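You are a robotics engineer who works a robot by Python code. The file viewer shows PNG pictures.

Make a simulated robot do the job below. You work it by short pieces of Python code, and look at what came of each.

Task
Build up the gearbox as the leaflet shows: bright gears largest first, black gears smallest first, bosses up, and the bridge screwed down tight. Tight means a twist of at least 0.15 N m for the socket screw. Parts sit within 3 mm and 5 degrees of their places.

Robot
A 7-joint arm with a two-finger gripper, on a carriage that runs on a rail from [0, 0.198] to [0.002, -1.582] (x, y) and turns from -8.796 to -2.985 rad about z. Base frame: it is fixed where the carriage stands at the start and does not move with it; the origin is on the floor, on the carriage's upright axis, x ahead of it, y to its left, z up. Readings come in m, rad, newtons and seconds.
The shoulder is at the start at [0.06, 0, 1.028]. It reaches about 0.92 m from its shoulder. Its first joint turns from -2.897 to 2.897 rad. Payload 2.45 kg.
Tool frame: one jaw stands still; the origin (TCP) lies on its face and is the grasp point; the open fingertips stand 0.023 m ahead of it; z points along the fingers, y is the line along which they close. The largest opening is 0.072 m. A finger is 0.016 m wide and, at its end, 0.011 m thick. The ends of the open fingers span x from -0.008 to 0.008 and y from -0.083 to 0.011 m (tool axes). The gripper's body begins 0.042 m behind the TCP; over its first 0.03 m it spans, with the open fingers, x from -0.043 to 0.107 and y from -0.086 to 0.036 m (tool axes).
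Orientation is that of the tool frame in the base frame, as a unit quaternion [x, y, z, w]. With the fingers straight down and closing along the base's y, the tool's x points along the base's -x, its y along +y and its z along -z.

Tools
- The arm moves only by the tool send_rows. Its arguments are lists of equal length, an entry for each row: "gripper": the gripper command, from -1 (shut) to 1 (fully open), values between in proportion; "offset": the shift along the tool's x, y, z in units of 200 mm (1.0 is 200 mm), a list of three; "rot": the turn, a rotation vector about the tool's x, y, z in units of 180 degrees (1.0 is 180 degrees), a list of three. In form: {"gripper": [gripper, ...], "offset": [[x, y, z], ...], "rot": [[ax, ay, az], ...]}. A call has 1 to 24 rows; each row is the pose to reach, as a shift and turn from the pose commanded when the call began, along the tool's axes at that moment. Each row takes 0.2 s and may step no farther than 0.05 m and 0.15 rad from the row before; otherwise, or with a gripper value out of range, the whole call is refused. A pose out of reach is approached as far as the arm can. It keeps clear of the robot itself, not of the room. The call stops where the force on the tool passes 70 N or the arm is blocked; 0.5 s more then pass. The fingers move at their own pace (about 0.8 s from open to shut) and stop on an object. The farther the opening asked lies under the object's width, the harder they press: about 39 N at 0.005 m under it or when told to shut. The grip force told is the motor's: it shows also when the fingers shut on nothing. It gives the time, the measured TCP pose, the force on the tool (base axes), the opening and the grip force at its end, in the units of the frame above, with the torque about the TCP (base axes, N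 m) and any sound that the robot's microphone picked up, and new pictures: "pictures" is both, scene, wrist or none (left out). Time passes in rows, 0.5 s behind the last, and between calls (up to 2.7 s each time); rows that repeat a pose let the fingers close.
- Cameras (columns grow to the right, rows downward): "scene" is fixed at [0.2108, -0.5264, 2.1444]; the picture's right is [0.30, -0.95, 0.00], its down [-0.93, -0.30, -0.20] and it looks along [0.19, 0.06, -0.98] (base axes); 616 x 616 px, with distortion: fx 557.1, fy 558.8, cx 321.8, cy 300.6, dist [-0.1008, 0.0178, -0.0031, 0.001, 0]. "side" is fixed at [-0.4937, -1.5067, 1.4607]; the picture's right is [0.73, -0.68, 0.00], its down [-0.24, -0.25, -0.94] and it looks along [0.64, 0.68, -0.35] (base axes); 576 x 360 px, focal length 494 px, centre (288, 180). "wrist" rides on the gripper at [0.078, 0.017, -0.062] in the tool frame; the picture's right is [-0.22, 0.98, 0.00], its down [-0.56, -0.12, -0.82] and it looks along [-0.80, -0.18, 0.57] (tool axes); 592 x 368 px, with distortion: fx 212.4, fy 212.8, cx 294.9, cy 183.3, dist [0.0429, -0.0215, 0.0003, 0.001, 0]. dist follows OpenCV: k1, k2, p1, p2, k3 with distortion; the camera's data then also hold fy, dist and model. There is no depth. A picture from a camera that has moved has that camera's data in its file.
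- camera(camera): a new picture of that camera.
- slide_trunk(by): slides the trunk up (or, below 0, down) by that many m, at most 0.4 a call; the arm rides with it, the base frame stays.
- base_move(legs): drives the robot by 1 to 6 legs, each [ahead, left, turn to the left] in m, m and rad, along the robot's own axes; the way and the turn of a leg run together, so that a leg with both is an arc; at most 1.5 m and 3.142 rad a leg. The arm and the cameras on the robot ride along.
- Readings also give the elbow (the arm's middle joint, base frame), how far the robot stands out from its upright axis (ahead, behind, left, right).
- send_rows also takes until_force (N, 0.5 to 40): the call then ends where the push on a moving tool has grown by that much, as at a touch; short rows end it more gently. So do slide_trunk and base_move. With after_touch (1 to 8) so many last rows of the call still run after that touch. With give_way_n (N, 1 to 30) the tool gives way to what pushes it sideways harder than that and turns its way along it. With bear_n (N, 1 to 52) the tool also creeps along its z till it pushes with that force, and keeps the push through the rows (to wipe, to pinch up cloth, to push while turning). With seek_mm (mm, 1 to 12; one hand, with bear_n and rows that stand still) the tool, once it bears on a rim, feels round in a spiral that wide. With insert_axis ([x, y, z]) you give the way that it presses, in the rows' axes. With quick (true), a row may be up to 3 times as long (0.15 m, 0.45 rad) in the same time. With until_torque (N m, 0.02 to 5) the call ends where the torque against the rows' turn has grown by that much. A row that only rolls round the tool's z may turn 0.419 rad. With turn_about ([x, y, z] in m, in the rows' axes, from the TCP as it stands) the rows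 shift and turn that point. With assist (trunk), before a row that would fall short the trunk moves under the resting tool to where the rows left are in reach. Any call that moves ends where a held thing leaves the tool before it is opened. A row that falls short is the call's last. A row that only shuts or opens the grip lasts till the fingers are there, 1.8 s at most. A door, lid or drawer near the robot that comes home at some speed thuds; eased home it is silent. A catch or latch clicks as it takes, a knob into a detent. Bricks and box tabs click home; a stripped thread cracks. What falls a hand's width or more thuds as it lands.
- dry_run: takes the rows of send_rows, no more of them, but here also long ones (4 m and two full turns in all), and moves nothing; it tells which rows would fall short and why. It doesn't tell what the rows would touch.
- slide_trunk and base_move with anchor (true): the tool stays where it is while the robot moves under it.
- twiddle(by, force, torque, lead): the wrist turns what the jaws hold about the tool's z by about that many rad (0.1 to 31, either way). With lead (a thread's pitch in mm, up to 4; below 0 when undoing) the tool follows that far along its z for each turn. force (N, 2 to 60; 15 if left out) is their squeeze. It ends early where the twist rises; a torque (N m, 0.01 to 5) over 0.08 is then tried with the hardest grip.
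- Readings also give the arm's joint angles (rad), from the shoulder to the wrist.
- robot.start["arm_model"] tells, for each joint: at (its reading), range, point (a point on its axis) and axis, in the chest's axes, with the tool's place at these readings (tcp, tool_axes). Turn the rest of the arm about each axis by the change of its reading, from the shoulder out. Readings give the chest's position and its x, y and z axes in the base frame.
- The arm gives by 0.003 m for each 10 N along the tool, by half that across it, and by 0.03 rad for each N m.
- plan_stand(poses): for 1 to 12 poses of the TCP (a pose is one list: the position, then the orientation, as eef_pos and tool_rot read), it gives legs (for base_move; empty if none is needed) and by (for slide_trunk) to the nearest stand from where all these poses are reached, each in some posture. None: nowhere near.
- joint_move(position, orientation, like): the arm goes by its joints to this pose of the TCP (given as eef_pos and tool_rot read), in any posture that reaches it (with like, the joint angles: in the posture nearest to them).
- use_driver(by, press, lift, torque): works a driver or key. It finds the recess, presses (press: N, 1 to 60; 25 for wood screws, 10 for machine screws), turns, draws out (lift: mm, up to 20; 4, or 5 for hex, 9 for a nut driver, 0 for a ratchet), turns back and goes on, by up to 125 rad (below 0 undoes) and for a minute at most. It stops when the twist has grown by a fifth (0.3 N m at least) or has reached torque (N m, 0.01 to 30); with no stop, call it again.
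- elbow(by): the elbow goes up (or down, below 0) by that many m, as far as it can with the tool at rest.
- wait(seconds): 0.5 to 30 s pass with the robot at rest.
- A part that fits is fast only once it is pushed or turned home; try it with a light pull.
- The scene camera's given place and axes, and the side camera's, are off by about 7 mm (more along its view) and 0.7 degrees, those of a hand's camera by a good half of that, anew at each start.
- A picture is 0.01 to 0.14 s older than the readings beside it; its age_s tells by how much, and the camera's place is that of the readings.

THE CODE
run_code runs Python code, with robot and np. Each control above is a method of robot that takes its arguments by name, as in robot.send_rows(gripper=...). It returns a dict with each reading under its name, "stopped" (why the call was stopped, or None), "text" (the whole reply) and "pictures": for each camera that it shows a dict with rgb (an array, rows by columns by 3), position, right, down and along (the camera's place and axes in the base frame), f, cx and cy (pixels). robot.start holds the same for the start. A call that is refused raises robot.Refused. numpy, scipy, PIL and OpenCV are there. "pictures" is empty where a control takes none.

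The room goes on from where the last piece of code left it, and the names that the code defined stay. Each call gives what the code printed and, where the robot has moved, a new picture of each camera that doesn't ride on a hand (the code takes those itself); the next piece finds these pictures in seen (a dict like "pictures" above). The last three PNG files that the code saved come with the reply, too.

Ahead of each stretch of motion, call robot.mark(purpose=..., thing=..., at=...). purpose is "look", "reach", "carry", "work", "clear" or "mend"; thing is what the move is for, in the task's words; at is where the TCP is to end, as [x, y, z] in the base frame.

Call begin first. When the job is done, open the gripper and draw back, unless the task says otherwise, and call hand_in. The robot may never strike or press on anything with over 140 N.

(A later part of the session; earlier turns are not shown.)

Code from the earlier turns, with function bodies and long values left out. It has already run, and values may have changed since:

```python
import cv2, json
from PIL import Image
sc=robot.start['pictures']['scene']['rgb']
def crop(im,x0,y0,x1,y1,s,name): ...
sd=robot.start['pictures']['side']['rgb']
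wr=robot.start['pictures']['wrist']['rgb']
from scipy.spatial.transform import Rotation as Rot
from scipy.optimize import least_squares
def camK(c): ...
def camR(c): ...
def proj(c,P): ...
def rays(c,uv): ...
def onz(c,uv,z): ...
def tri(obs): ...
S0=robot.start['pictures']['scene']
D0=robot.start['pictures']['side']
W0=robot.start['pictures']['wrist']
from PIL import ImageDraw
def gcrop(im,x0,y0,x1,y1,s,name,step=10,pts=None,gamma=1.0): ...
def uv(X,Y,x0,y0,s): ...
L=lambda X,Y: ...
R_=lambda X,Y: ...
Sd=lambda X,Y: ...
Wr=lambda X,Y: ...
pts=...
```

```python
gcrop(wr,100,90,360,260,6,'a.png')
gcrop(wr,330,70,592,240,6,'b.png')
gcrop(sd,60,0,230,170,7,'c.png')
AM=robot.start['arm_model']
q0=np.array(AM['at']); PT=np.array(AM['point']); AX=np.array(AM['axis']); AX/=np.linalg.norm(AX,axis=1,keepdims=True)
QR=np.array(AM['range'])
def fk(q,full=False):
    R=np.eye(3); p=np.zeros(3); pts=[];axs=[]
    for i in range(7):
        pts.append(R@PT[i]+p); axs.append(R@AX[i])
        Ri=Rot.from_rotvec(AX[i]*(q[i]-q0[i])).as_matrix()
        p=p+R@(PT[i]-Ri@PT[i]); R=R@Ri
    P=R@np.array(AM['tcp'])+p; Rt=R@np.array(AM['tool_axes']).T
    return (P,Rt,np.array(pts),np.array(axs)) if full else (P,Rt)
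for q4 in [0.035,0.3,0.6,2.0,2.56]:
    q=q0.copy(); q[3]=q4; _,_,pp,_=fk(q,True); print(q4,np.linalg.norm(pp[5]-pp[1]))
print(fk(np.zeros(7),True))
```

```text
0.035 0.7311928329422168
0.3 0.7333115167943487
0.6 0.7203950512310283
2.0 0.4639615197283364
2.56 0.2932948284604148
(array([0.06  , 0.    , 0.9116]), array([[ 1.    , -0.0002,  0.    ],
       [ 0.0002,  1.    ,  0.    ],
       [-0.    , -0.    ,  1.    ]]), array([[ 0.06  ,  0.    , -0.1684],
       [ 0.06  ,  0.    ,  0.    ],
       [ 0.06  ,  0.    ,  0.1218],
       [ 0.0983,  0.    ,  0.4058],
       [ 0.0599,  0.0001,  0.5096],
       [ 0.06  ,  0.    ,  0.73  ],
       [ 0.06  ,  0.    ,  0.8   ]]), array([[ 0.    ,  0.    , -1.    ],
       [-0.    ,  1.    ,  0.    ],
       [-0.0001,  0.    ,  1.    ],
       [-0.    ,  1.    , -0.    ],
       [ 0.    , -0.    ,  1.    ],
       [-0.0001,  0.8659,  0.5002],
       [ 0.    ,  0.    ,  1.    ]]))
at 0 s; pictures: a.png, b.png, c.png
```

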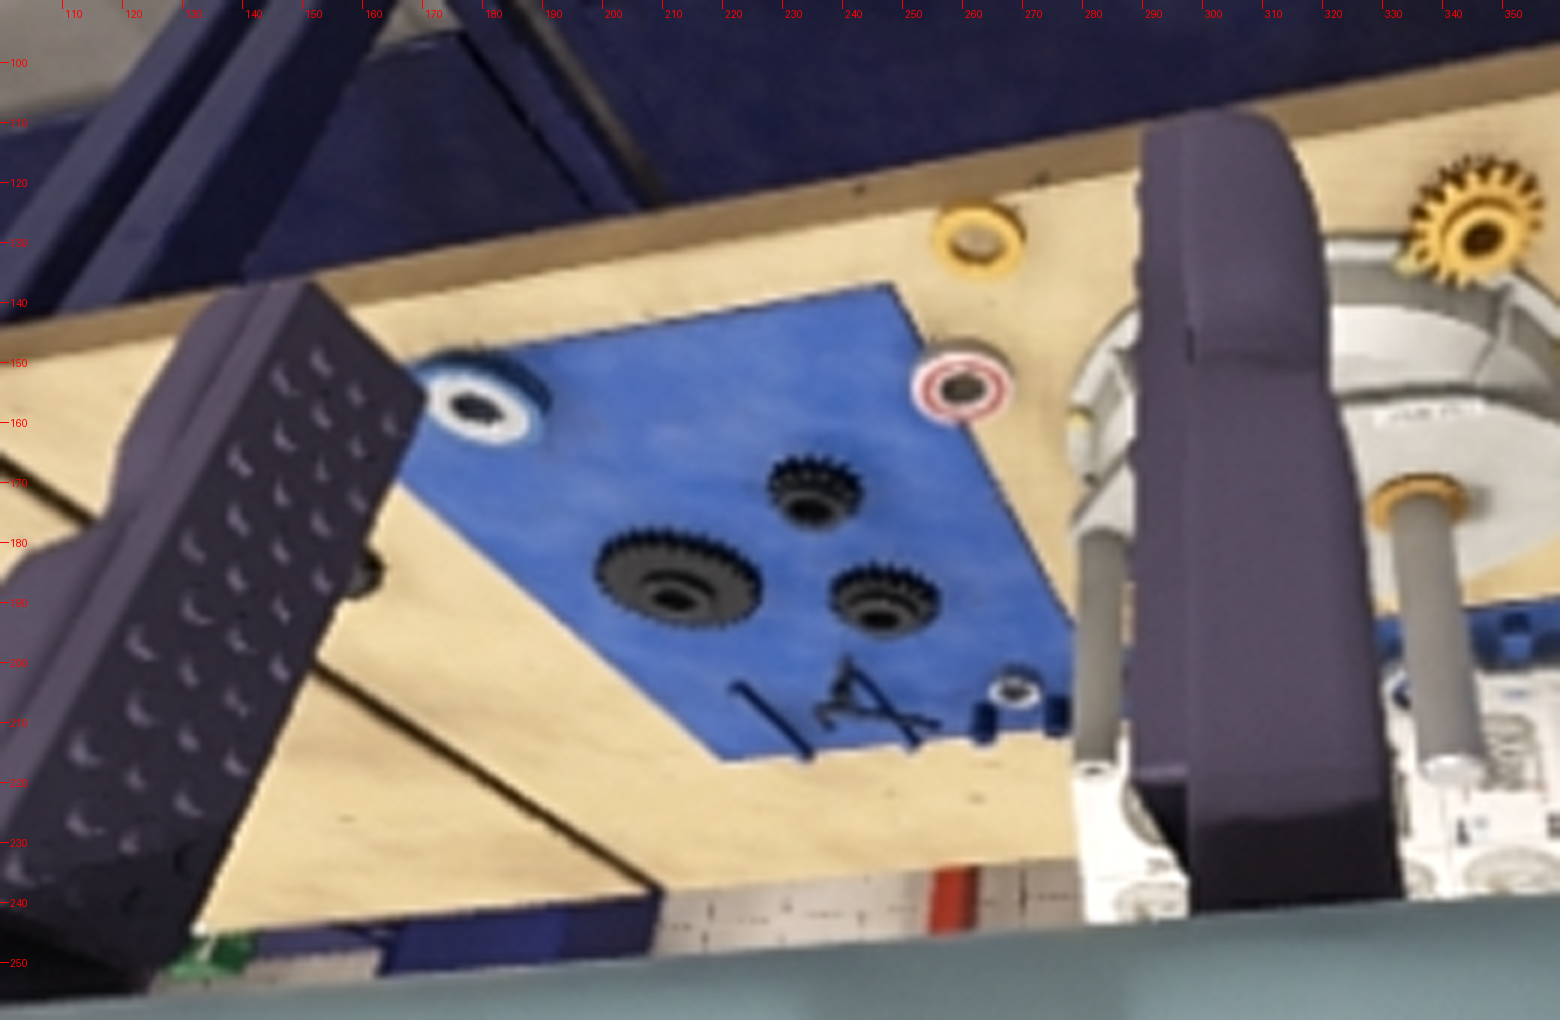

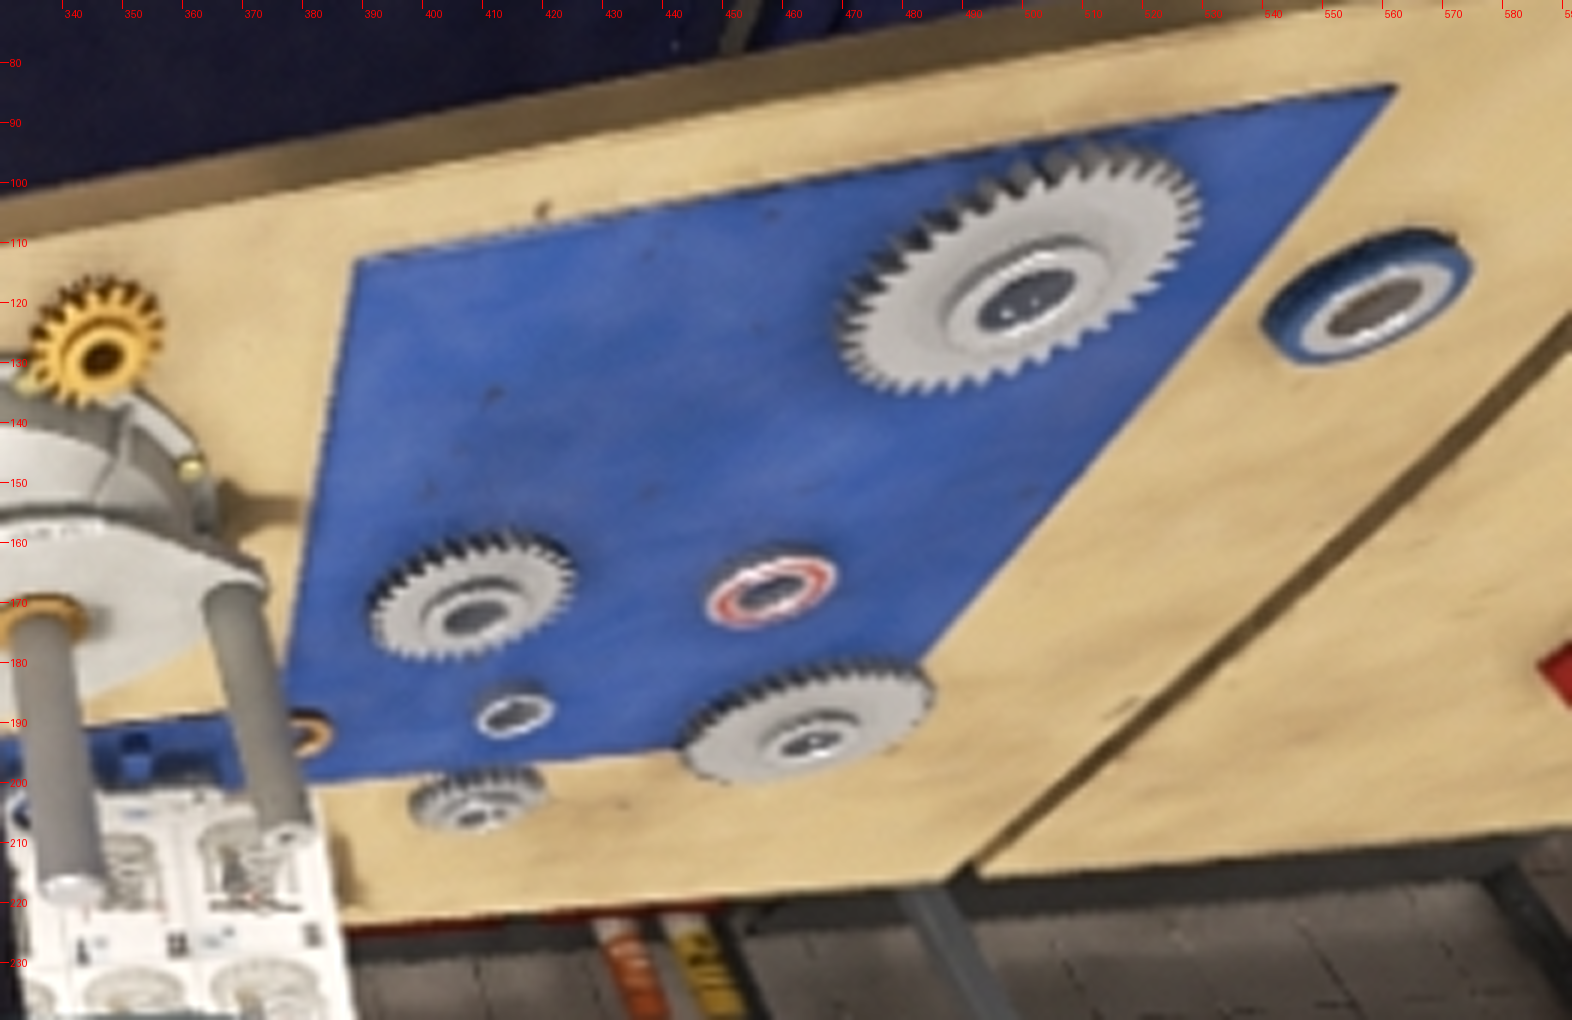

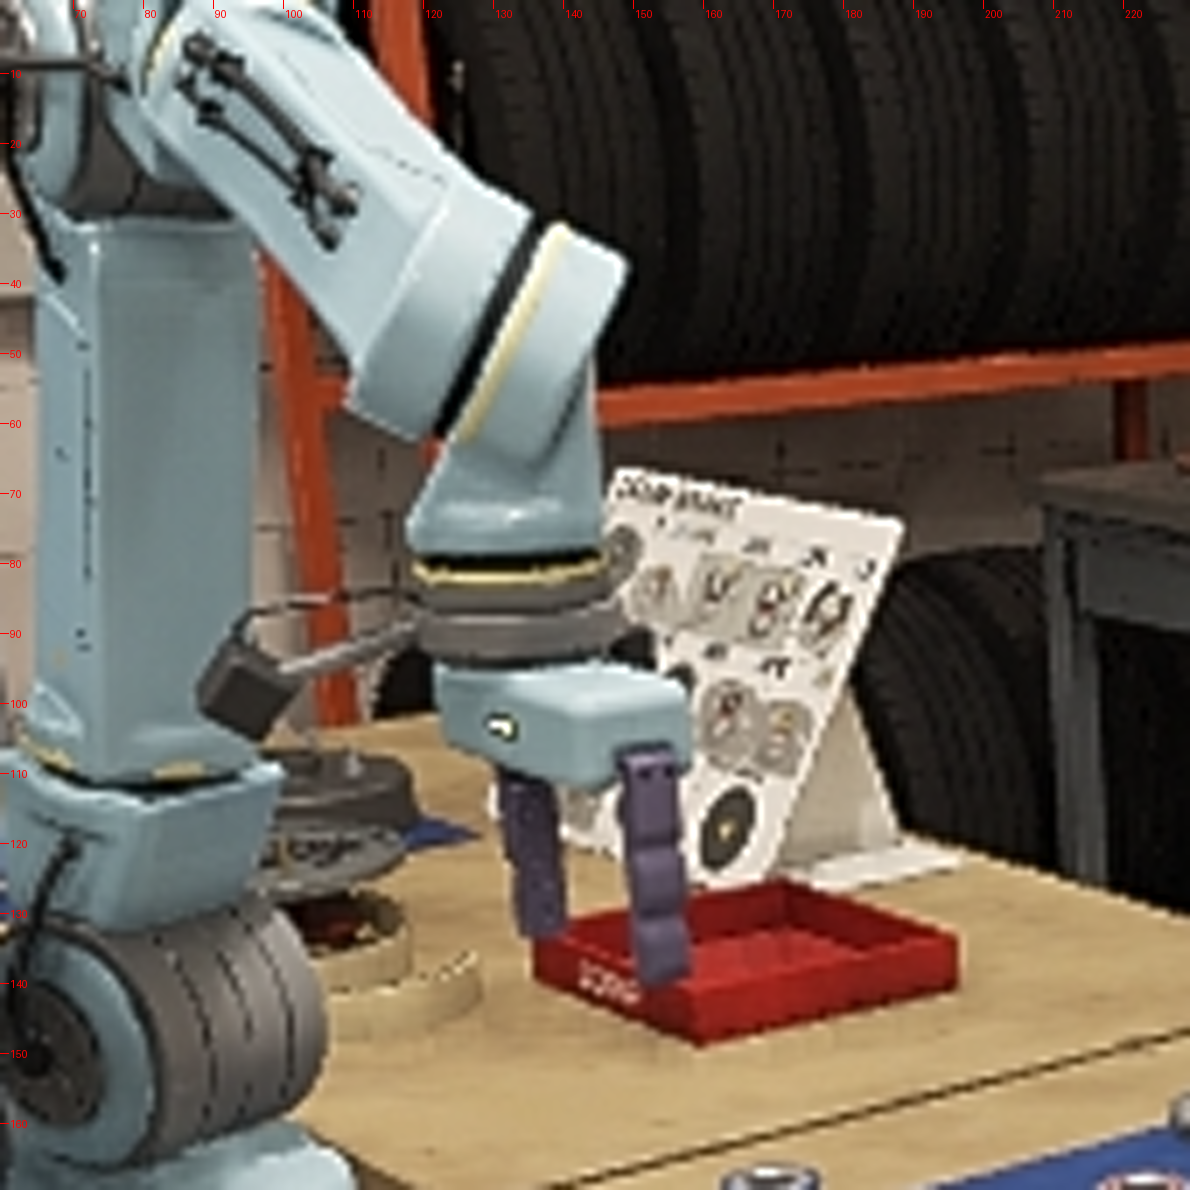

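```python
A=lambda X,Y:uv(X,Y,100,90,6); B=lambda X,Y:uv(X,Y,330,70,6); C=lambda X,Y:uv(X,Y,60,0,7)
H=lambda X,Y:uv(X,Y,245,225,9); Hs=lambda X,Y:uv(X,Y,215,140,11); Rs=lambda X,Y:uv(X,Y,310,180,9)
OB={ # scene, side, wrist
'm1':(L(143,826),Sd(20,249),B(1399,87)),
'm2':(L(759,1024),Sd(275,379),B(355,261)),
'm3':(R_(232,886),Sd(627,554),A(891,284)),
'm4':(R_(831,1071),Rs(441,926),None),
'm5':(R_(1030,284),Rs(1240,453),A(722,762)),
'm6':(R_(411,278),Rs(330,264),None),
'out':(H(470,392),Hs(523,130),B(72,889)),
'in':(H(783,486),Hs(707,192),None),
'pL':(H(134,301),Hs(335,121),B(287,836)),
'pR':(H(1077,592),Hs(896,311),A(1095,770)),
'stub':(H(803,762),Hs(651,638),None),
'B1':(R_(482,703),Rs(152,461),A(808,509)),
'B2':(R_(551,503),Rs(380,369),A(881,617)),
'B3':(R_(1085,881),Rs(1006,838),None),
'B4':(R_(734,649),Rs(555,516),A(674,599)),
'blueS':(R_(666,972),Rs(237,721),A(477,408)),
'spS':(R_(523,269),Rs(486,253),A(1014,691)),
'brS':(H(1110,1054),Hs(791,979),A(962,388)),
'waS':(R_(130,890),Hs(495,1051),A(977,243)),
'pin':(H(222,960),Hs(113,745),B(101,357)),
'G1':(L(477,154),Sd(458,132),B(812,743)),
'G2':(L(343,771),Sd(150,237),B(1025,300)),
'G3':(L(745,557),Hs(290,406),B(474,618)),
'G4':(L(801,134),None,B(479,816)),
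'blueL':(L(119,613),Sd(100,192),B(1374,311)),
'spL':(L(738,339),Hs(457,324),B(515,715)),
'brL':(L(505,448),Hs(92,324),B(770,591)),
'waL':(L(959,388),Hs(705,419),None),
's1':(H(1166,266),Hs(1197,672),None),
's2':(R_(691,405),Rs(630,332),None),
'brg1':(L(1074,356),None,None),
}
names=[k for k in OB if sum(o is not None for o in OB[k])>=2]
def adj(c,p):
    c=dict(c); R=camR(c); c['position']=c['position']+R.T@p[:3]
    R2=Rot.from_rotvec(p[3:]).as_matrix()@R
    c['right'],c['down'],c['along']=R2; return c
P0=np.array([tri([(c,o) for c,o in zip((S0,D0,W0),OB[k]) if o is not None])[0] for k in names])
Tp=np.array(robot.start['eef_pos']); TR=Rot.from_quat(robot.start['tool_rot']).as_matrix()
fing=[([0.008,-0.072,0.023],A(313,283)),([-0.008,-0.072,0.023],A(428,399)),([0.008,0,0.023],A(1141,116))]
def res(x):
    cs=[adj(c,x[6*i:6*i+6]) for i,c in enumerate((S0,D0,W0))]
    P=x[18:].reshape(-1,3); r=[]
    for k,p in zip(names,P):
        for c,o in zip(cs,OB[k]):
            if o is not None: r+=list((proj(c,p)[0]-o)/0.35)
    for i,s in enumerate((1,1,0.55)):
        r+=list(x[6*i:6*i+3]/np.array([.004,.004,.008])/s)+list(x[6*i+3:6*i+6]/0.008/s)
    zm=[P[names.index('m%d'%i),2] for i in range(1,7)]
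    r+=list((zm-np.mean(zm))/0.0003)
    r+=[(P[names.index('pL'),2]-P[names.index('pR'),2])/0.0003]
    for p,o in fing: r+=list((proj(cs[2],Tp+TR@p)[0]-o)/1.5)
    r+=list((proj(cs[1],Tp+TR@[0,-0.0775,0.023])[0]-C(663,981))/0.7)+list((proj(cs[1],Tp+TR@[0,0.0055,0.023])[0]-C(541,936))/0.7)
    return np.array(r)
sol=least_squares(res,np.r_[np.zeros(18),P0.ravel()],x_scale=0.001,loss='soft_l1')
print(sol.x[:18].reshape(3,6), np.sqrt(np.mean(sol.fun**2)), sol.fun[-10:])
SC,SD,WC=[adj(c,sol.x[6*i:6*i+6]) for i,c in enumerate((S0,D0,W0))]
PP=dict(zip(names,sol.x[18:].reshape(-1,3)))
for k in names: print(k,PP[k],[np.round(proj(c,PP[k])[0]-o,1) for c,o in zip((SC,SD,WC),OB[k]) if o is not None])
```

```text
[[-0.002   0.0026 -0.0059  0.0076  0.0007 -0.0081]
 [-0.     -0.0027  0.0013  0.0064 -0.0087 -0.0042]
 [ 0.0006  0.0046  0.0114  0.0088 -0.002   0.0039]] 0.5451925069407428 [-0.393  -1.0505  1.2472 -0.0226 -0.2657  0.8427 -0.1395 -0.3852  0.0413 -0.8021]
m1 [0.3299 0.0703 0.825 ] [array([-0.1, -0.1]), array([0. , 0.2]), array([-0.1, -0.2])]
m2 [ 0.3292 -0.256   0.8249] [array([ 0.1, -0.1]), array([ 0. , -0.3]), array([-0. , -0.2])]
m3 [ 0.3286 -0.5942  0.8249] [array([-0. , -0.2]), array([-0.1, -0.2]), array([-0.3, -0. ])]
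m4 [ 0.3272 -0.8906  0.8249] [array([-0.2,  0.1]), array([ 0.2, -0. ])]
m5 [ 0.7318 -0.892   0.8249] [array([ 0. , -0.2]), array([-0.1, -0.1]), array([-0.3, -0.4])]
m6 [ 0.6403 -0.5938  0.8249] [array([-0.3,  0.2]), array([ 1. , -0.3])]
out [ 0.4671 -0.3862  1.006 ] [array([-0.,  0.]), array([0.1, 0.1]), array([0. , 0.1])]
in [ 0.4673 -0.463   1.0057] [array([-0.1,  0.1]), array([ 0.1, -0. ])]
pL [ 0.468  -0.3007  0.9903] [array([0.1, 0.1]), array([ 0.2, -0.2]), array([ 0.1, -0.1])]
pR [ 0.4673 -0.536   0.9903] [array([-0.1, -0.1]), array([ 0. , -0.3]), array([-0.2, -0.4])]
stub [ 0.4263 -0.4829  0.8915] [array([-0.,  0.]), array([ 0., -0.])]
B1 [ 0.4435 -0.6821  0.8459] [array([0.1, 0.2]), array([0.1, 0. ]), array([0.2, 0.1])]
B2 [ 0.5467 -0.6879  0.8454] [array([0., 0.]), array([-0. ,  0.1]), array([0. , 0.1])]
B3 [ 0.4476 -0.9822  0.8407] [array([ 0.2, -0.1]), array([-0.2,  0.1])]
B4 [ 0.5042 -0.7907  0.8456] [array([0.1, 0.1]), array([-0., -0.]), array([ 0.2, -0. ])]
blueS [ 0.3481 -0.7999  0.8403] [array([-0., -0.]), array([-0.1,  0.1]), array([-0. ,  0.1])]
spS [ 0.657  -0.6451  0.839 ] [array([0.1, 0.1]), array([-0. ,  0.1]), array([0.2, 0.2])]
brS [ 0.3852 -0.5812  0.8366] [array([0. , 0.1]), array([-0. ,  0.1]), array([0.1, 0.2])]
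waS [ 0.3117 -0.5486  0.8297] [array([0., 0.]), array([-0.1,  0.1]), array([0. , 0.1])]
pin [ 0.3389 -0.3511  0.844 ] [array([ 0.1, -0. ]), array([-0.3,  0.1]), array([0. , 0.1])]
G1 [0.7059 0.0263 0.8441] [array([-0.1, -0.1]), array([-0.2, -0.3]), array([-0.4, -0.2])]
G2 [ 0.3828 -0.0256  0.8463] [array([0.1, 0.1]), array([0.1, 0.2]), array([0.2, 0.1])]
G3 [ 0.5422 -0.1785  0.8477] [array([-0.1,  0.1]), array([0.1, 0.4]), array([0. , 0.3])]
G4 [ 0.7646 -0.13    0.8422] [array([0.1, 0. ]), array([ 0.2, -0. ])]
blueL [0.4263 0.1171 0.8355] [array([ 0.1, -0. ]), array([ 0. , -0.1]), array([ 0.1, -0.1])]
spL [ 0.6509 -0.1348  0.8399] [array([-0.2,  0. ]), array([0.1, 0.1]), array([-0.1,  0.1])]
brL [ 0.5633 -0.041   0.8373] [array([-0.1,  0. ]), array([-0. ,  0.1]), array([-0.1,  0.1])]
waL [ 0.6617 -0.2484  0.8325] [array([ 0.1, -0. ]), array([-0.1,  0. ])]
s1 [ 0.5916 -0.535   0.8488] [array([-0.,  0.]), array([ 0., -0.])]
s2 [ 0.6107 -0.7389  0.8552] [array([ 0.1, -0. ]), array([-0.1,  0. ])]
at 0 s; pictures: none, as the robot has not moved
```

```python
RD=Rot.from_quat([0,1,0,0]).as_matrix()
def Ryaw(deg,tilt=0.0):
    # yaw about base z; tilt about the tool's y (positive: camera side goes down)
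    return Rot.from_euler('z',deg,degrees=True).as_matrix()@RD@Rot.from_euler('y',-tilt,degrees=True).as_matrix()
print(Ryaw(0,20))
ST={'p':np.array(robot.start['eef_pos']),'R':Rot.from_quat(robot.start['tool_rot']).as_matrix(),'g':1.0,'last':robot.start}
ST['cp']=ST['p'].copy(); ST['cR']=ST['R'].copy()
def upd(r,reset=False):
    ep=ST['p']-ST['cp']; eR=ST['R']@ST['cR'].T
    ST['p']=np.array(r['eef_pos']); ST['R']=Rot.from_quat(r['tool_rot']).as_matrix(); ST['last']=r
    if reset:
        ST['cp']=ST['p'].copy(); ST['cR']=ST['R'].copy()
def show(r):
    e=Rot.from_matrix(ST['R']@RD.T).as_rotvec(degrees=True)
    print('t',r['time_s'],'p',r['eef_pos'],'rv',np.round(e,2),'F',r['contact_force'],'T',r['torque'],'gap',r['finger_gap'],'gf',r['grip_force'],'q',r['joint angles'],'stop:',r['stopped'])
    known=('time_s','eef_pos','tool_rot','contact_force','torque','finger_gap','grip_force','joint angles','elbow','trunk travel','robot x','stands out','chest')
    for l in r['text'].split('\n'):
        if l.strip() and not l.startswith(known): print('   >',l)
def gcmd(gap): return float(np.clip(gap/0.036-1,-1,1))
def mkrows(poses,gs):
    off=[list(map(float,ST['cR'].T@(p-ST['cp'])/0.2)) for p,R in poses]
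    rot=[list(map(float,Rot.from_matrix(ST['cR'].T@R).as_rotvec()/np.pi)) for p,R in poses]
    return dict(gripper=[float(g) for g in gs],offset=off,rot=rot)
def path(wps,R1=None,v=0.046,w=0.13,rc=0.05,rspan=(0,1),comp=True,nmin=1,acc=0.018,vend=None):
    """smooth rows through waypoints (measured-frame), corners rounded; returns commanded poses"""
    ep=ST['p']-ST['cp'] if comp else np.zeros(3)
    eR=ST['R']@ST['cR'].T if comp else np.eye(3)
    P=[ST['cp']]+[np.array(p,float)-ep for p in wps]
    R0=ST['cR']; R1=R0 if R1 is None else eR.T@R1
    pts=[P[0]]
    for i in range(1,len(P)-1):
        a,b,c=P[i-1],P[i],P[i+1]; la=np.linalg.norm(b-a); lc=np.linalg.norm(c-b)
        r=rc[i-1] if hasattr(rc,'__len__') else rc
        ra=min(r,la*(0.95 if i==1 else 0.5)); rb=min(r,lc*(0.95 if i==len(P)-2 else 0.5))
        s=b+(a-b)/max(la,1e-9)*ra; e=b+(c-b)/max(lc,1e-9)*rb
        for t in np.linspace(0,1,15): pts.append((1-t)**2*s+2*t*(1-t)*b+t*t*e)
    pts.append(P[-1]); pts=np.array(pts)
    s=np.r_[0,np.cumsum(np.linalg.norm(np.diff(pts,axis=0),axis=1))]; Ltot=s[-1]
    rv=Rot.from_matrix(R0.T@R1).as_rotvec(); ang=np.linalg.norm(rv)
    for n in range(nmin,200):
        k=np.arange(n); wgt=np.minimum(np.minimum((k+0.7)*acc,(n-1-k+0.5)*(vend or acc)),v)
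        u=np.cumsum(wgt)/wgt.sum()
        ur=np.clip((u-rspan[0])/(rspan[1]-rspan[0]),0,1)
        if wgt.sum()>=Ltot and np.max(np.diff(np.r_[0,ur]))*ang<=w: break
    return [(np.array([np.interp(x*Ltot,s,pts[:,j]) for j in range(3)]),R0@Rot.from_rotvec(rv*y).as_matrix()) for x,y in zip(u,ur)]
def send(poses,gs=None,quiet=False,**kw):
    if gs is None: gs=[ST['g']]*len(poses)
    if not hasattr(gs,'__len__'): gs=[gs]*len(poses)
    for i in range(0,len(poses),24):
        r=robot.send_rows(**mkrows(poses[i:i+24],gs[i:i+24]),**kw)
        ST['cp'],ST['cR']=poses[i:i+24][-1]; ST['g']=gs[i:i+24][-1]
        upd(r,reset=bool(r['stopped']))
        if not quiet: show(r)
        if r['stopped']: break
    return r
def dry(poses):
    idx=np.unique(np.linspace(0,len(poses)-1,min(24,len(poses))).round().astype(int))
    r=robot.dry_run(**mkrows([poses[i] for i in idx],[ST['g']]*len(idx))); print(len(poses),'rows;',r['text']); return r
VIEWS={}
def snap(name,cam='wrist'):
    r=robot.camera(camera=cam); c=r['pictures'][cam]; c=dict(c)
    c['tp']=ST['p'].copy(); c['tR']=ST['R'].copy(); c['gap']=ST['last']['finger_gap']
    VIEWS[name]=c; return c
VIEWS['start']=dict(W0,tp=Tp,tR=TR,gap=0.072)
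ps=path([[0.40,-0.26,1.10]],RD); dry(ps)
dry(path([[0.40,-0.26,1.10],[0.706,0.05,0.95],[0.706,0.05,0.86]],RD))
```

```text
[[-0.9397  0.      0.342 ]
 [ 0.      1.      0.    ]
 [-0.342   0.     -0.9397]]
11 rows; every row is in reach
23 rows; every row is in reach
at 0 s; pictures: scene, side
```

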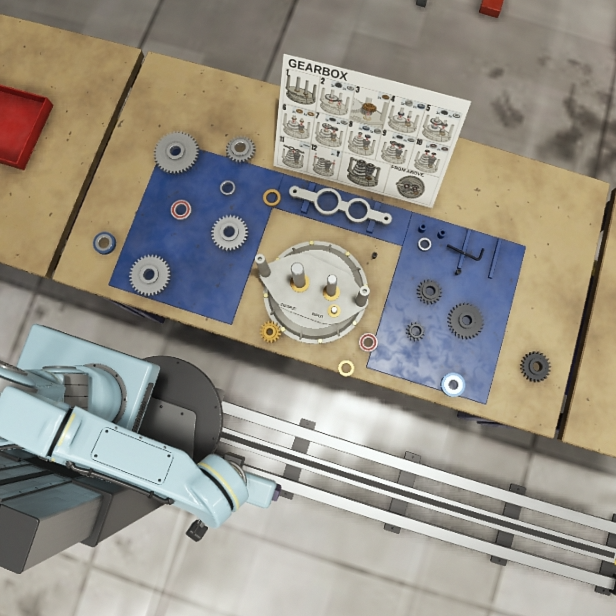

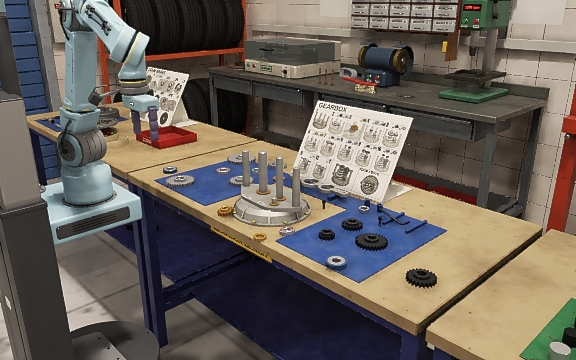

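```python
robot.mark(purpose='reach',thing='largest bright gear',at=[0.706,0.05,0.857])
r=send(path([[0.39,-0.33,1.10]],RD))
c=snap('v1'); print(c['position'],c['right'],c['down'],c['along'],c['age_s'])
gcrop(c['rgb'],0,0,592,368,2.6,'a.png',step=20,pts=proj(c,list(PP.values())))
gcrop(c['rgb'],140,20,400,200,6,'b.png')
```

```text
t 2.6 p [0.3902, -0.332, 1.1001] rv [0. 0. 0.] F [-0.2, 1.1, -0.7] T [0.01, 0.01, 0.01] gap 0.072 gf 0.1 q [0.674, 0.323, -0.145, 1.742, -0.304, 1.274, -1.19] stop: None
   > joints allow a turn about the tool's z of: [6.109, -1.92]
[ 0.3118 -0.3145  1.1625] [0.2183 0.9759 0.0001] [ 0.5599 -0.1253  0.819 ] [ 0.7993 -0.1788 -0.5738] 0.126
at 3 s; pictures: scene, side, a.png, b.png
```

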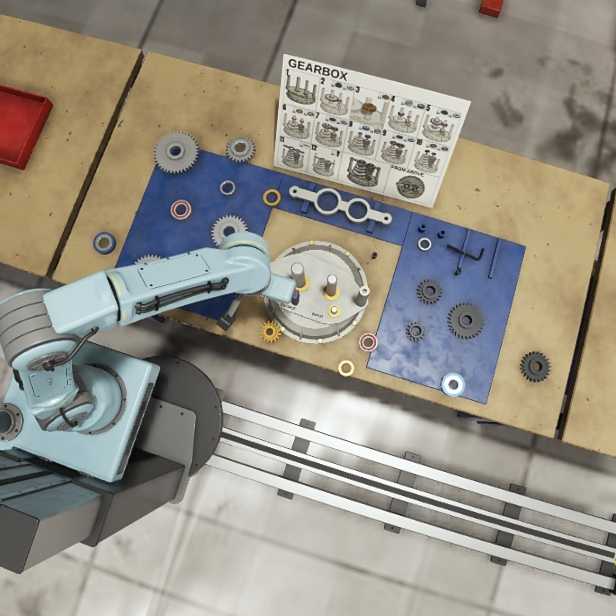

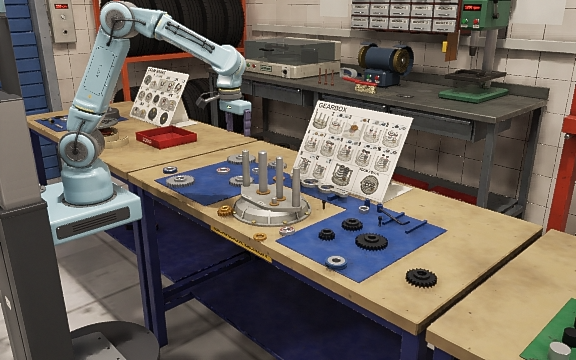

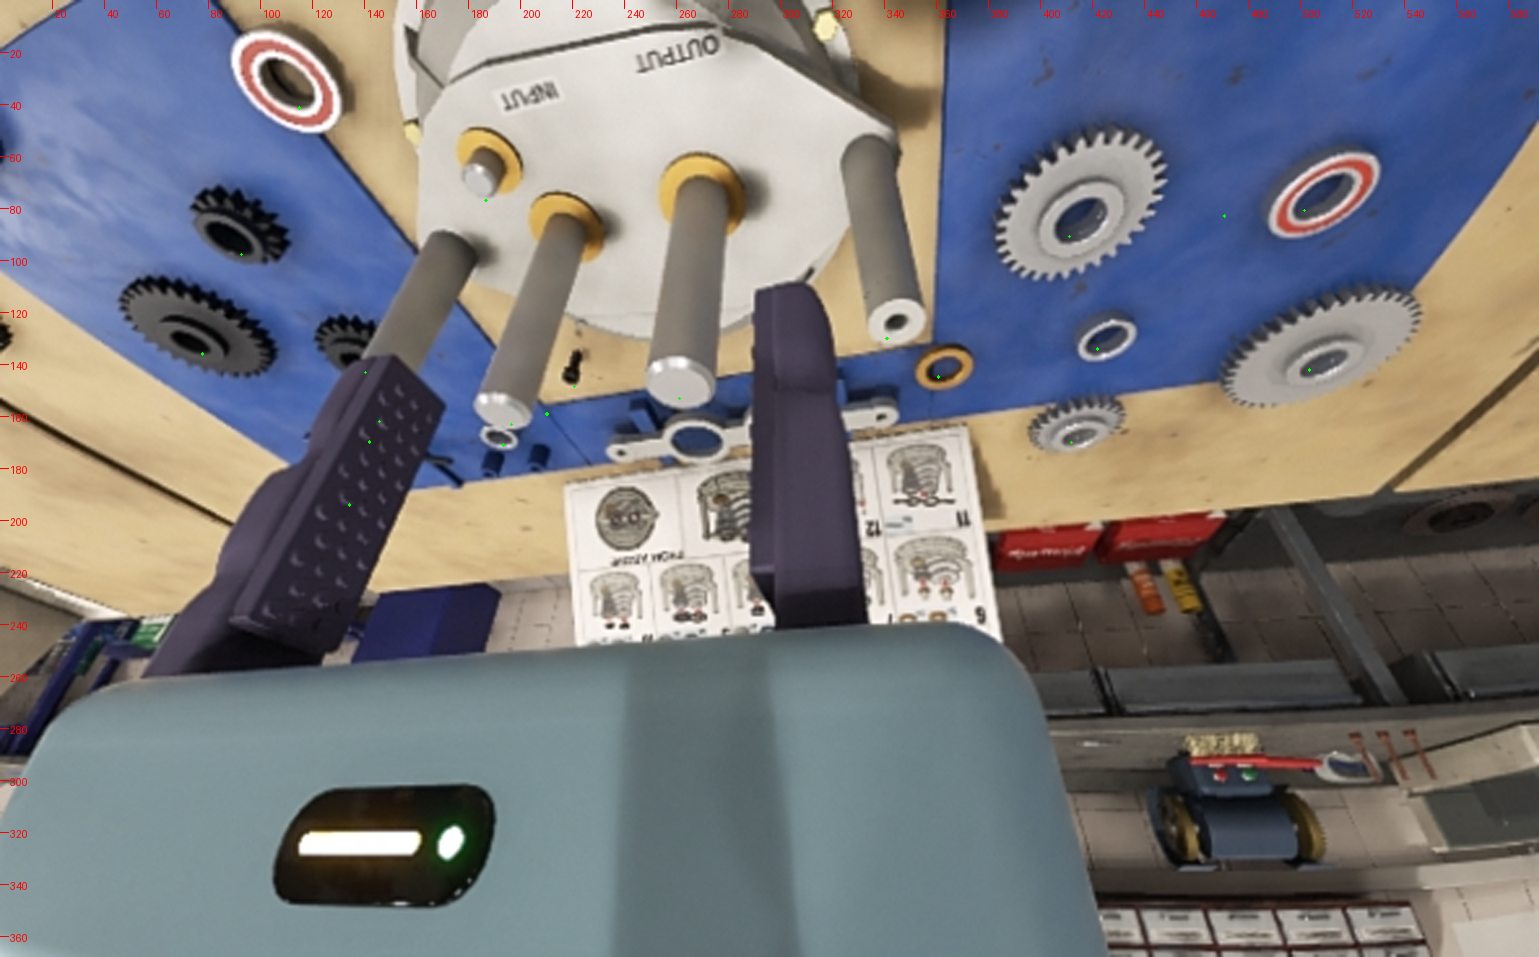

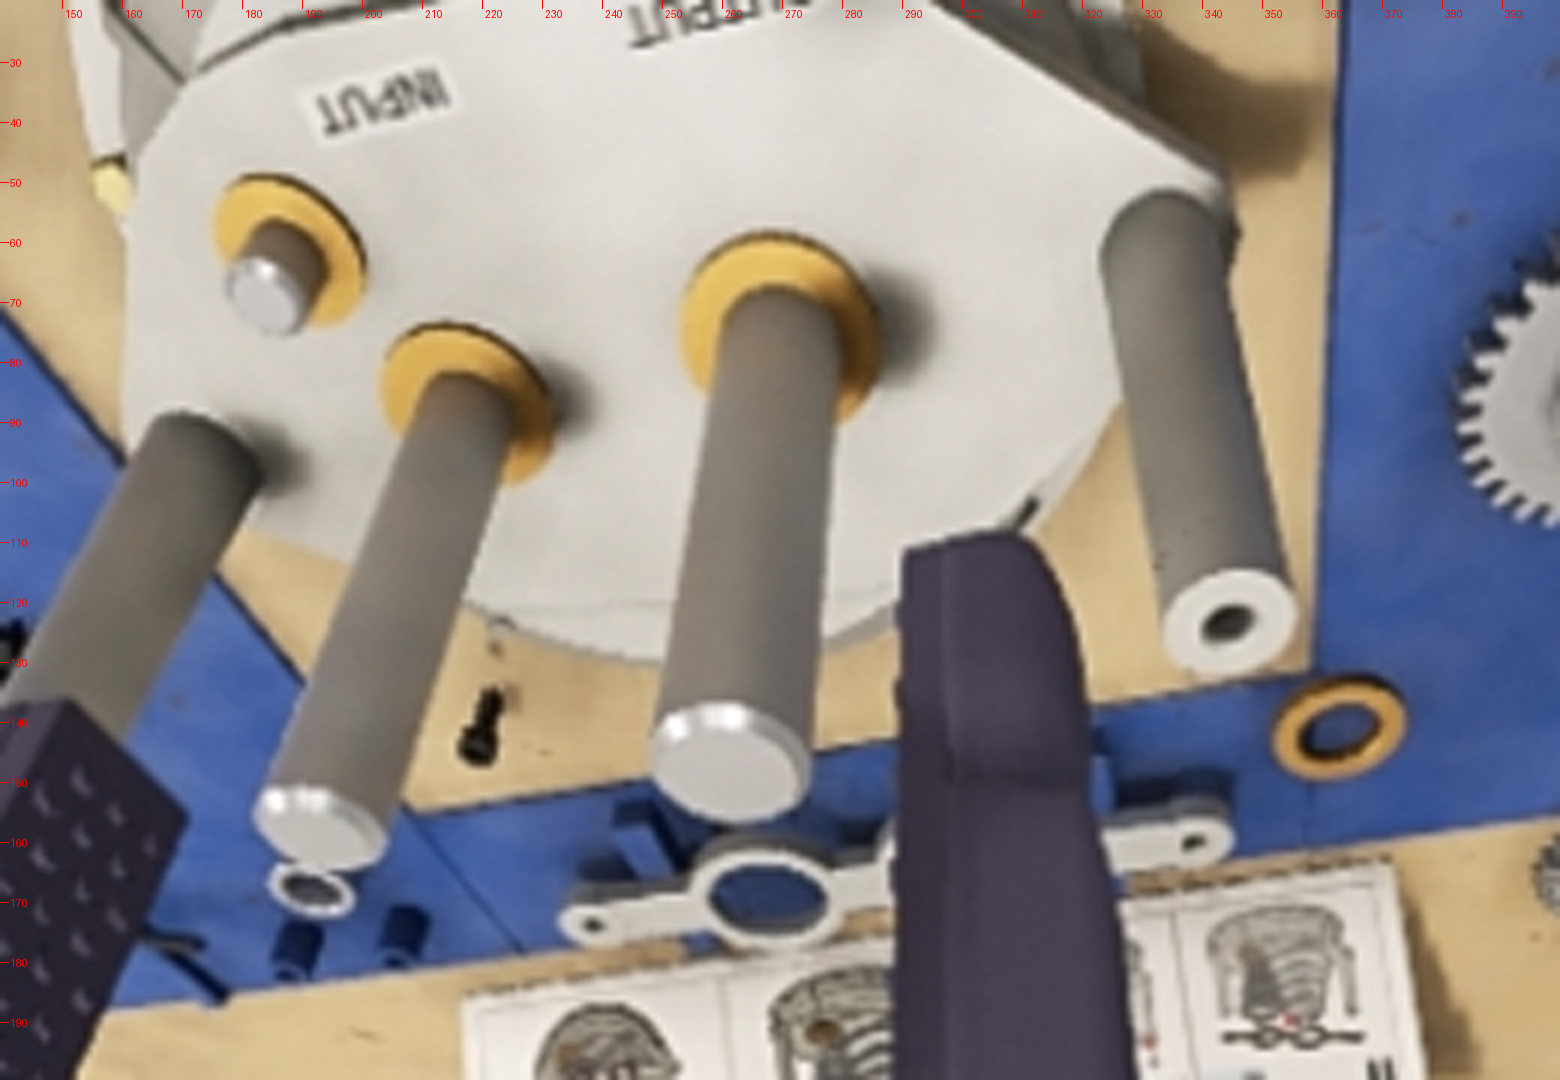

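```python
from scipy.ndimage import map_coordinates, gaussian_filter
r=robot.camera(camera='wrist'); print(r['text'], r.keys()); print(r['pictures']['wrist']['position'],r['pictures']['wrist']['along'])
def circ(C,r,th,Rm=None):
    v=np.c_[r*np.cos(th),r*np.sin(th),np.zeros(len(th))]
    return np.array(C)+(v if Rm is None else v@Rm.T)
def chan(c,mode):
    im=c['rgb'].astype(float)
    if mode=='gray': return im.mean(2)
    if mode=='yel': return im[...,0]-im[...,2]
    if mode=='red': return im[...,0]-im[...,1]
    if mode=='col': return im
def edges(c,C,r,th,mode='gray',pol=0,win=2.5,Rm=None):
    im=chan(c,mode); p=proj(c,circ(C,r,th,Rm)); t=proj(c,circ(C,r,th+0.01,Rm))-p; t/=np.linalg.norm(t,axis=1,keepdims=True)
    n=np.c_[t[:,1],-t[:,0]]; out=proj(c,circ(C,r*1.05,th,Rm))-p; n*=np.sign((n*out).sum(1))[:,None]
    s=np.arange(-win-0.5,win+0.51,0.125)
    X=p[:,None,0]+n[:,None,0]*s; Y=p[:,None,1]+n[:,None,1]*s
    f=lambda I:np.mean([map_coordinates(I,[Y+k*t[:,None,1],X+k*t[:,None,0]],order=3,mode='nearest') for k in(-.5,0,.5)],0)
    if im.ndim==3:
        V=np.stack([f(im[...,k]) for k in range(3)],-1); g=np.linalg.norm(V[:,8:]-V[:,:-8],axis=-1)
    else:
        V=f(im); g=V[:,8:]-V[:,:-8]; g=np.abs(g) if pol==0 else g*pol   # pol=+1: brighter outside
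    ss=s[4:-4]; k=g.argmax(1); ok=(k>0)&(k<len(ss)-1)&(g.max(1)>4)
    e=p+n*ss[k][:,None]
    ok&=(e[:,0]>1)&(e[:,0]<im.shape[1]-2)&(e[:,1]>1)&(e[:,1]<im.shape[0]-2)
    return e,n,ok,g.max(1)
def fitc(c,C,r,arc=(0,360),mode='gray',pol=0,free_r=True,wins=(3,1.5,1.2),N=72,Rm=None):
    arcs=arc if hasattr(arc[0],'__len__') else [arc]
    th=np.concatenate([np.radians(np.arange(a,b,360/N)) for a,b in arcs]); C=np.array(C,float)
    M=np.eye(3) if Rm is None else Rm
    for win in wins:
        e,n,ok,g=edges(c,C,r,th,mode,pol,win,Rm)
        def f(x):
            return (((proj(c,circ(C+M@[x[0],x[1],0],r+(x[2] if free_r else 0),th,Rm))-e)*n).sum(1))[ok]
        s=least_squares(f,np.zeros(3),x_scale=1e-3,loss='cauchy',f_scale=0.3)
        C=C+M@[s.x[0],s.x[1],0]; r=r+(s.x[2] if free_r else 0)
    return dict(C=C,r=r,uv=proj(c,C)[0],rms=float(np.median(np.abs(s.fun))),n=int(ok.sum()),e=e[ok],fit=proj(c,circ(C,r,np.linspace(0,2*np.pi,48,endpoint=False),Rm)))
HE=np.zeros(6); FS=0.0
def cal(c,he=None,fs=None):
    c=adj(c,HE if he is None else he); fs=FS if fs is None else fs
    c['f']=c['f']*(1+fs); c['fy']=c['fy']*(1+fs); return c
HE=sol.x[12:18].copy()
V=lambda X,Y:uv(X,Y,0,0,2.6); Vb=lambda X,Y:uv(X,Y,140,20,6)
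c=cal(VIEWS['v1']); allp=[]; F1={}
for k,px,z,r0,mode,pol,arc in [('out',Vb(731,763),1.004,0.0125,'gray',-1,(0,360)),('in',Vb(322,829),1.004,0.010,'gray',-1,(0,360)),('pL',Vb(1230,623),0.99,0.010,'col',0,(0,360)),
  ('pLh',Vb(1230,623),0.99,0.004,'gray',1,(0,360)),('stub',Vb(268,297),0.89,0.006,'gray',-1,(90,270)),
  ('wo',Vb(780,333),0.875,0.021,'yel',-1,(50,300)),('wi',Vb(468,405),0.875,0.018,'yel',-1,(20,270)),('ws',Vb(291,250),0.875,0.015,'yel',-1,(0,300)),
  ('brS',V(287,80),0.837,0.019,'red',-1,(0,360)),('brL',V(1324,194),0.837,0.021,'red',-1,(0,360)),('waL',Vb(1340,730),0.8325,0.0135,'yel',1,(0,360)),
  ('spL',V(1107,339),0.839,0.0175,'gray',-1,(0,360)),('spS',Vb(312,890),0.839,0.015,'gray',-1,(-90,100))]:
    f=fitc(c,onz(c,[px],z)[0],r0,arc,mode,pol); F1[k]=f; allp+=list(f['fit']); print(k,f['C'],round(f['r'],4),round(f['rms'],2),f['n'],f['uv']-px)
gcrop(c['rgb'],60,0,300,180,6.5,'a.png',pts=allp); gcrop(c['rgb'],320,30,560,190,6.5,'b.png',pts=allp)
```

```text
taken dict_keys(['stopped', 'text', 'taken', 'pictures'])
[ 0.3118 -0.3145  1.1625] [ 0.7993 -0.1788 -0.5738]
out [ 0.473  -0.3854  1.004 ] 0.0142 0.07 72 [-0.2327  0.4914]
in [ 0.473 -0.464  1.004] 0.0112 0.07 67 [-0.2703  0.084 ]
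pL [ 0.4728 -0.299   0.99  ] 0.0109 0.18 69 [-0.18    0.3352]
pLh [ 0.4725 -0.2992  0.99  ] 0.0039 0.14 72 [-0.3201  0.0783]
stub [ 0.4307 -0.4817  0.89  ] 0.0065 0.08 36 [-0.0934 -1.0527]
wo [ 0.4709 -0.3847  0.875 ] 0.0226 0.06 50 [0.0329 1.6907]
wi [ 0.471 -0.462  0.875] 0.0197 0.08 50 [0.1688 0.9161]
ws [ 0.4309 -0.4813  0.875 ] 0.0148 0.07 55 [-0.1365  0.7184]
brS [ 0.3898 -0.579   0.837 ] 0.0195 0.34 60 [0.3125 1.4005]
brL [ 0.5687 -0.0382  0.837 ] 0.0222 0.28 72 [-0.3131  1.4136]
waL [ 0.6663 -0.247   0.8325] 0.0126 0.19 72 [-0.3835 -0.0228]
spL [ 0.6573 -0.1325  0.839 ] 0.019 0.16 72 [-0.3589  0.688 ]
spS [ 0.6632 -0.6468  0.839 ] 0.0167 0.07 38 [-0.4781  0.0971]
at 3 s; pictures: a.png, b.png
```

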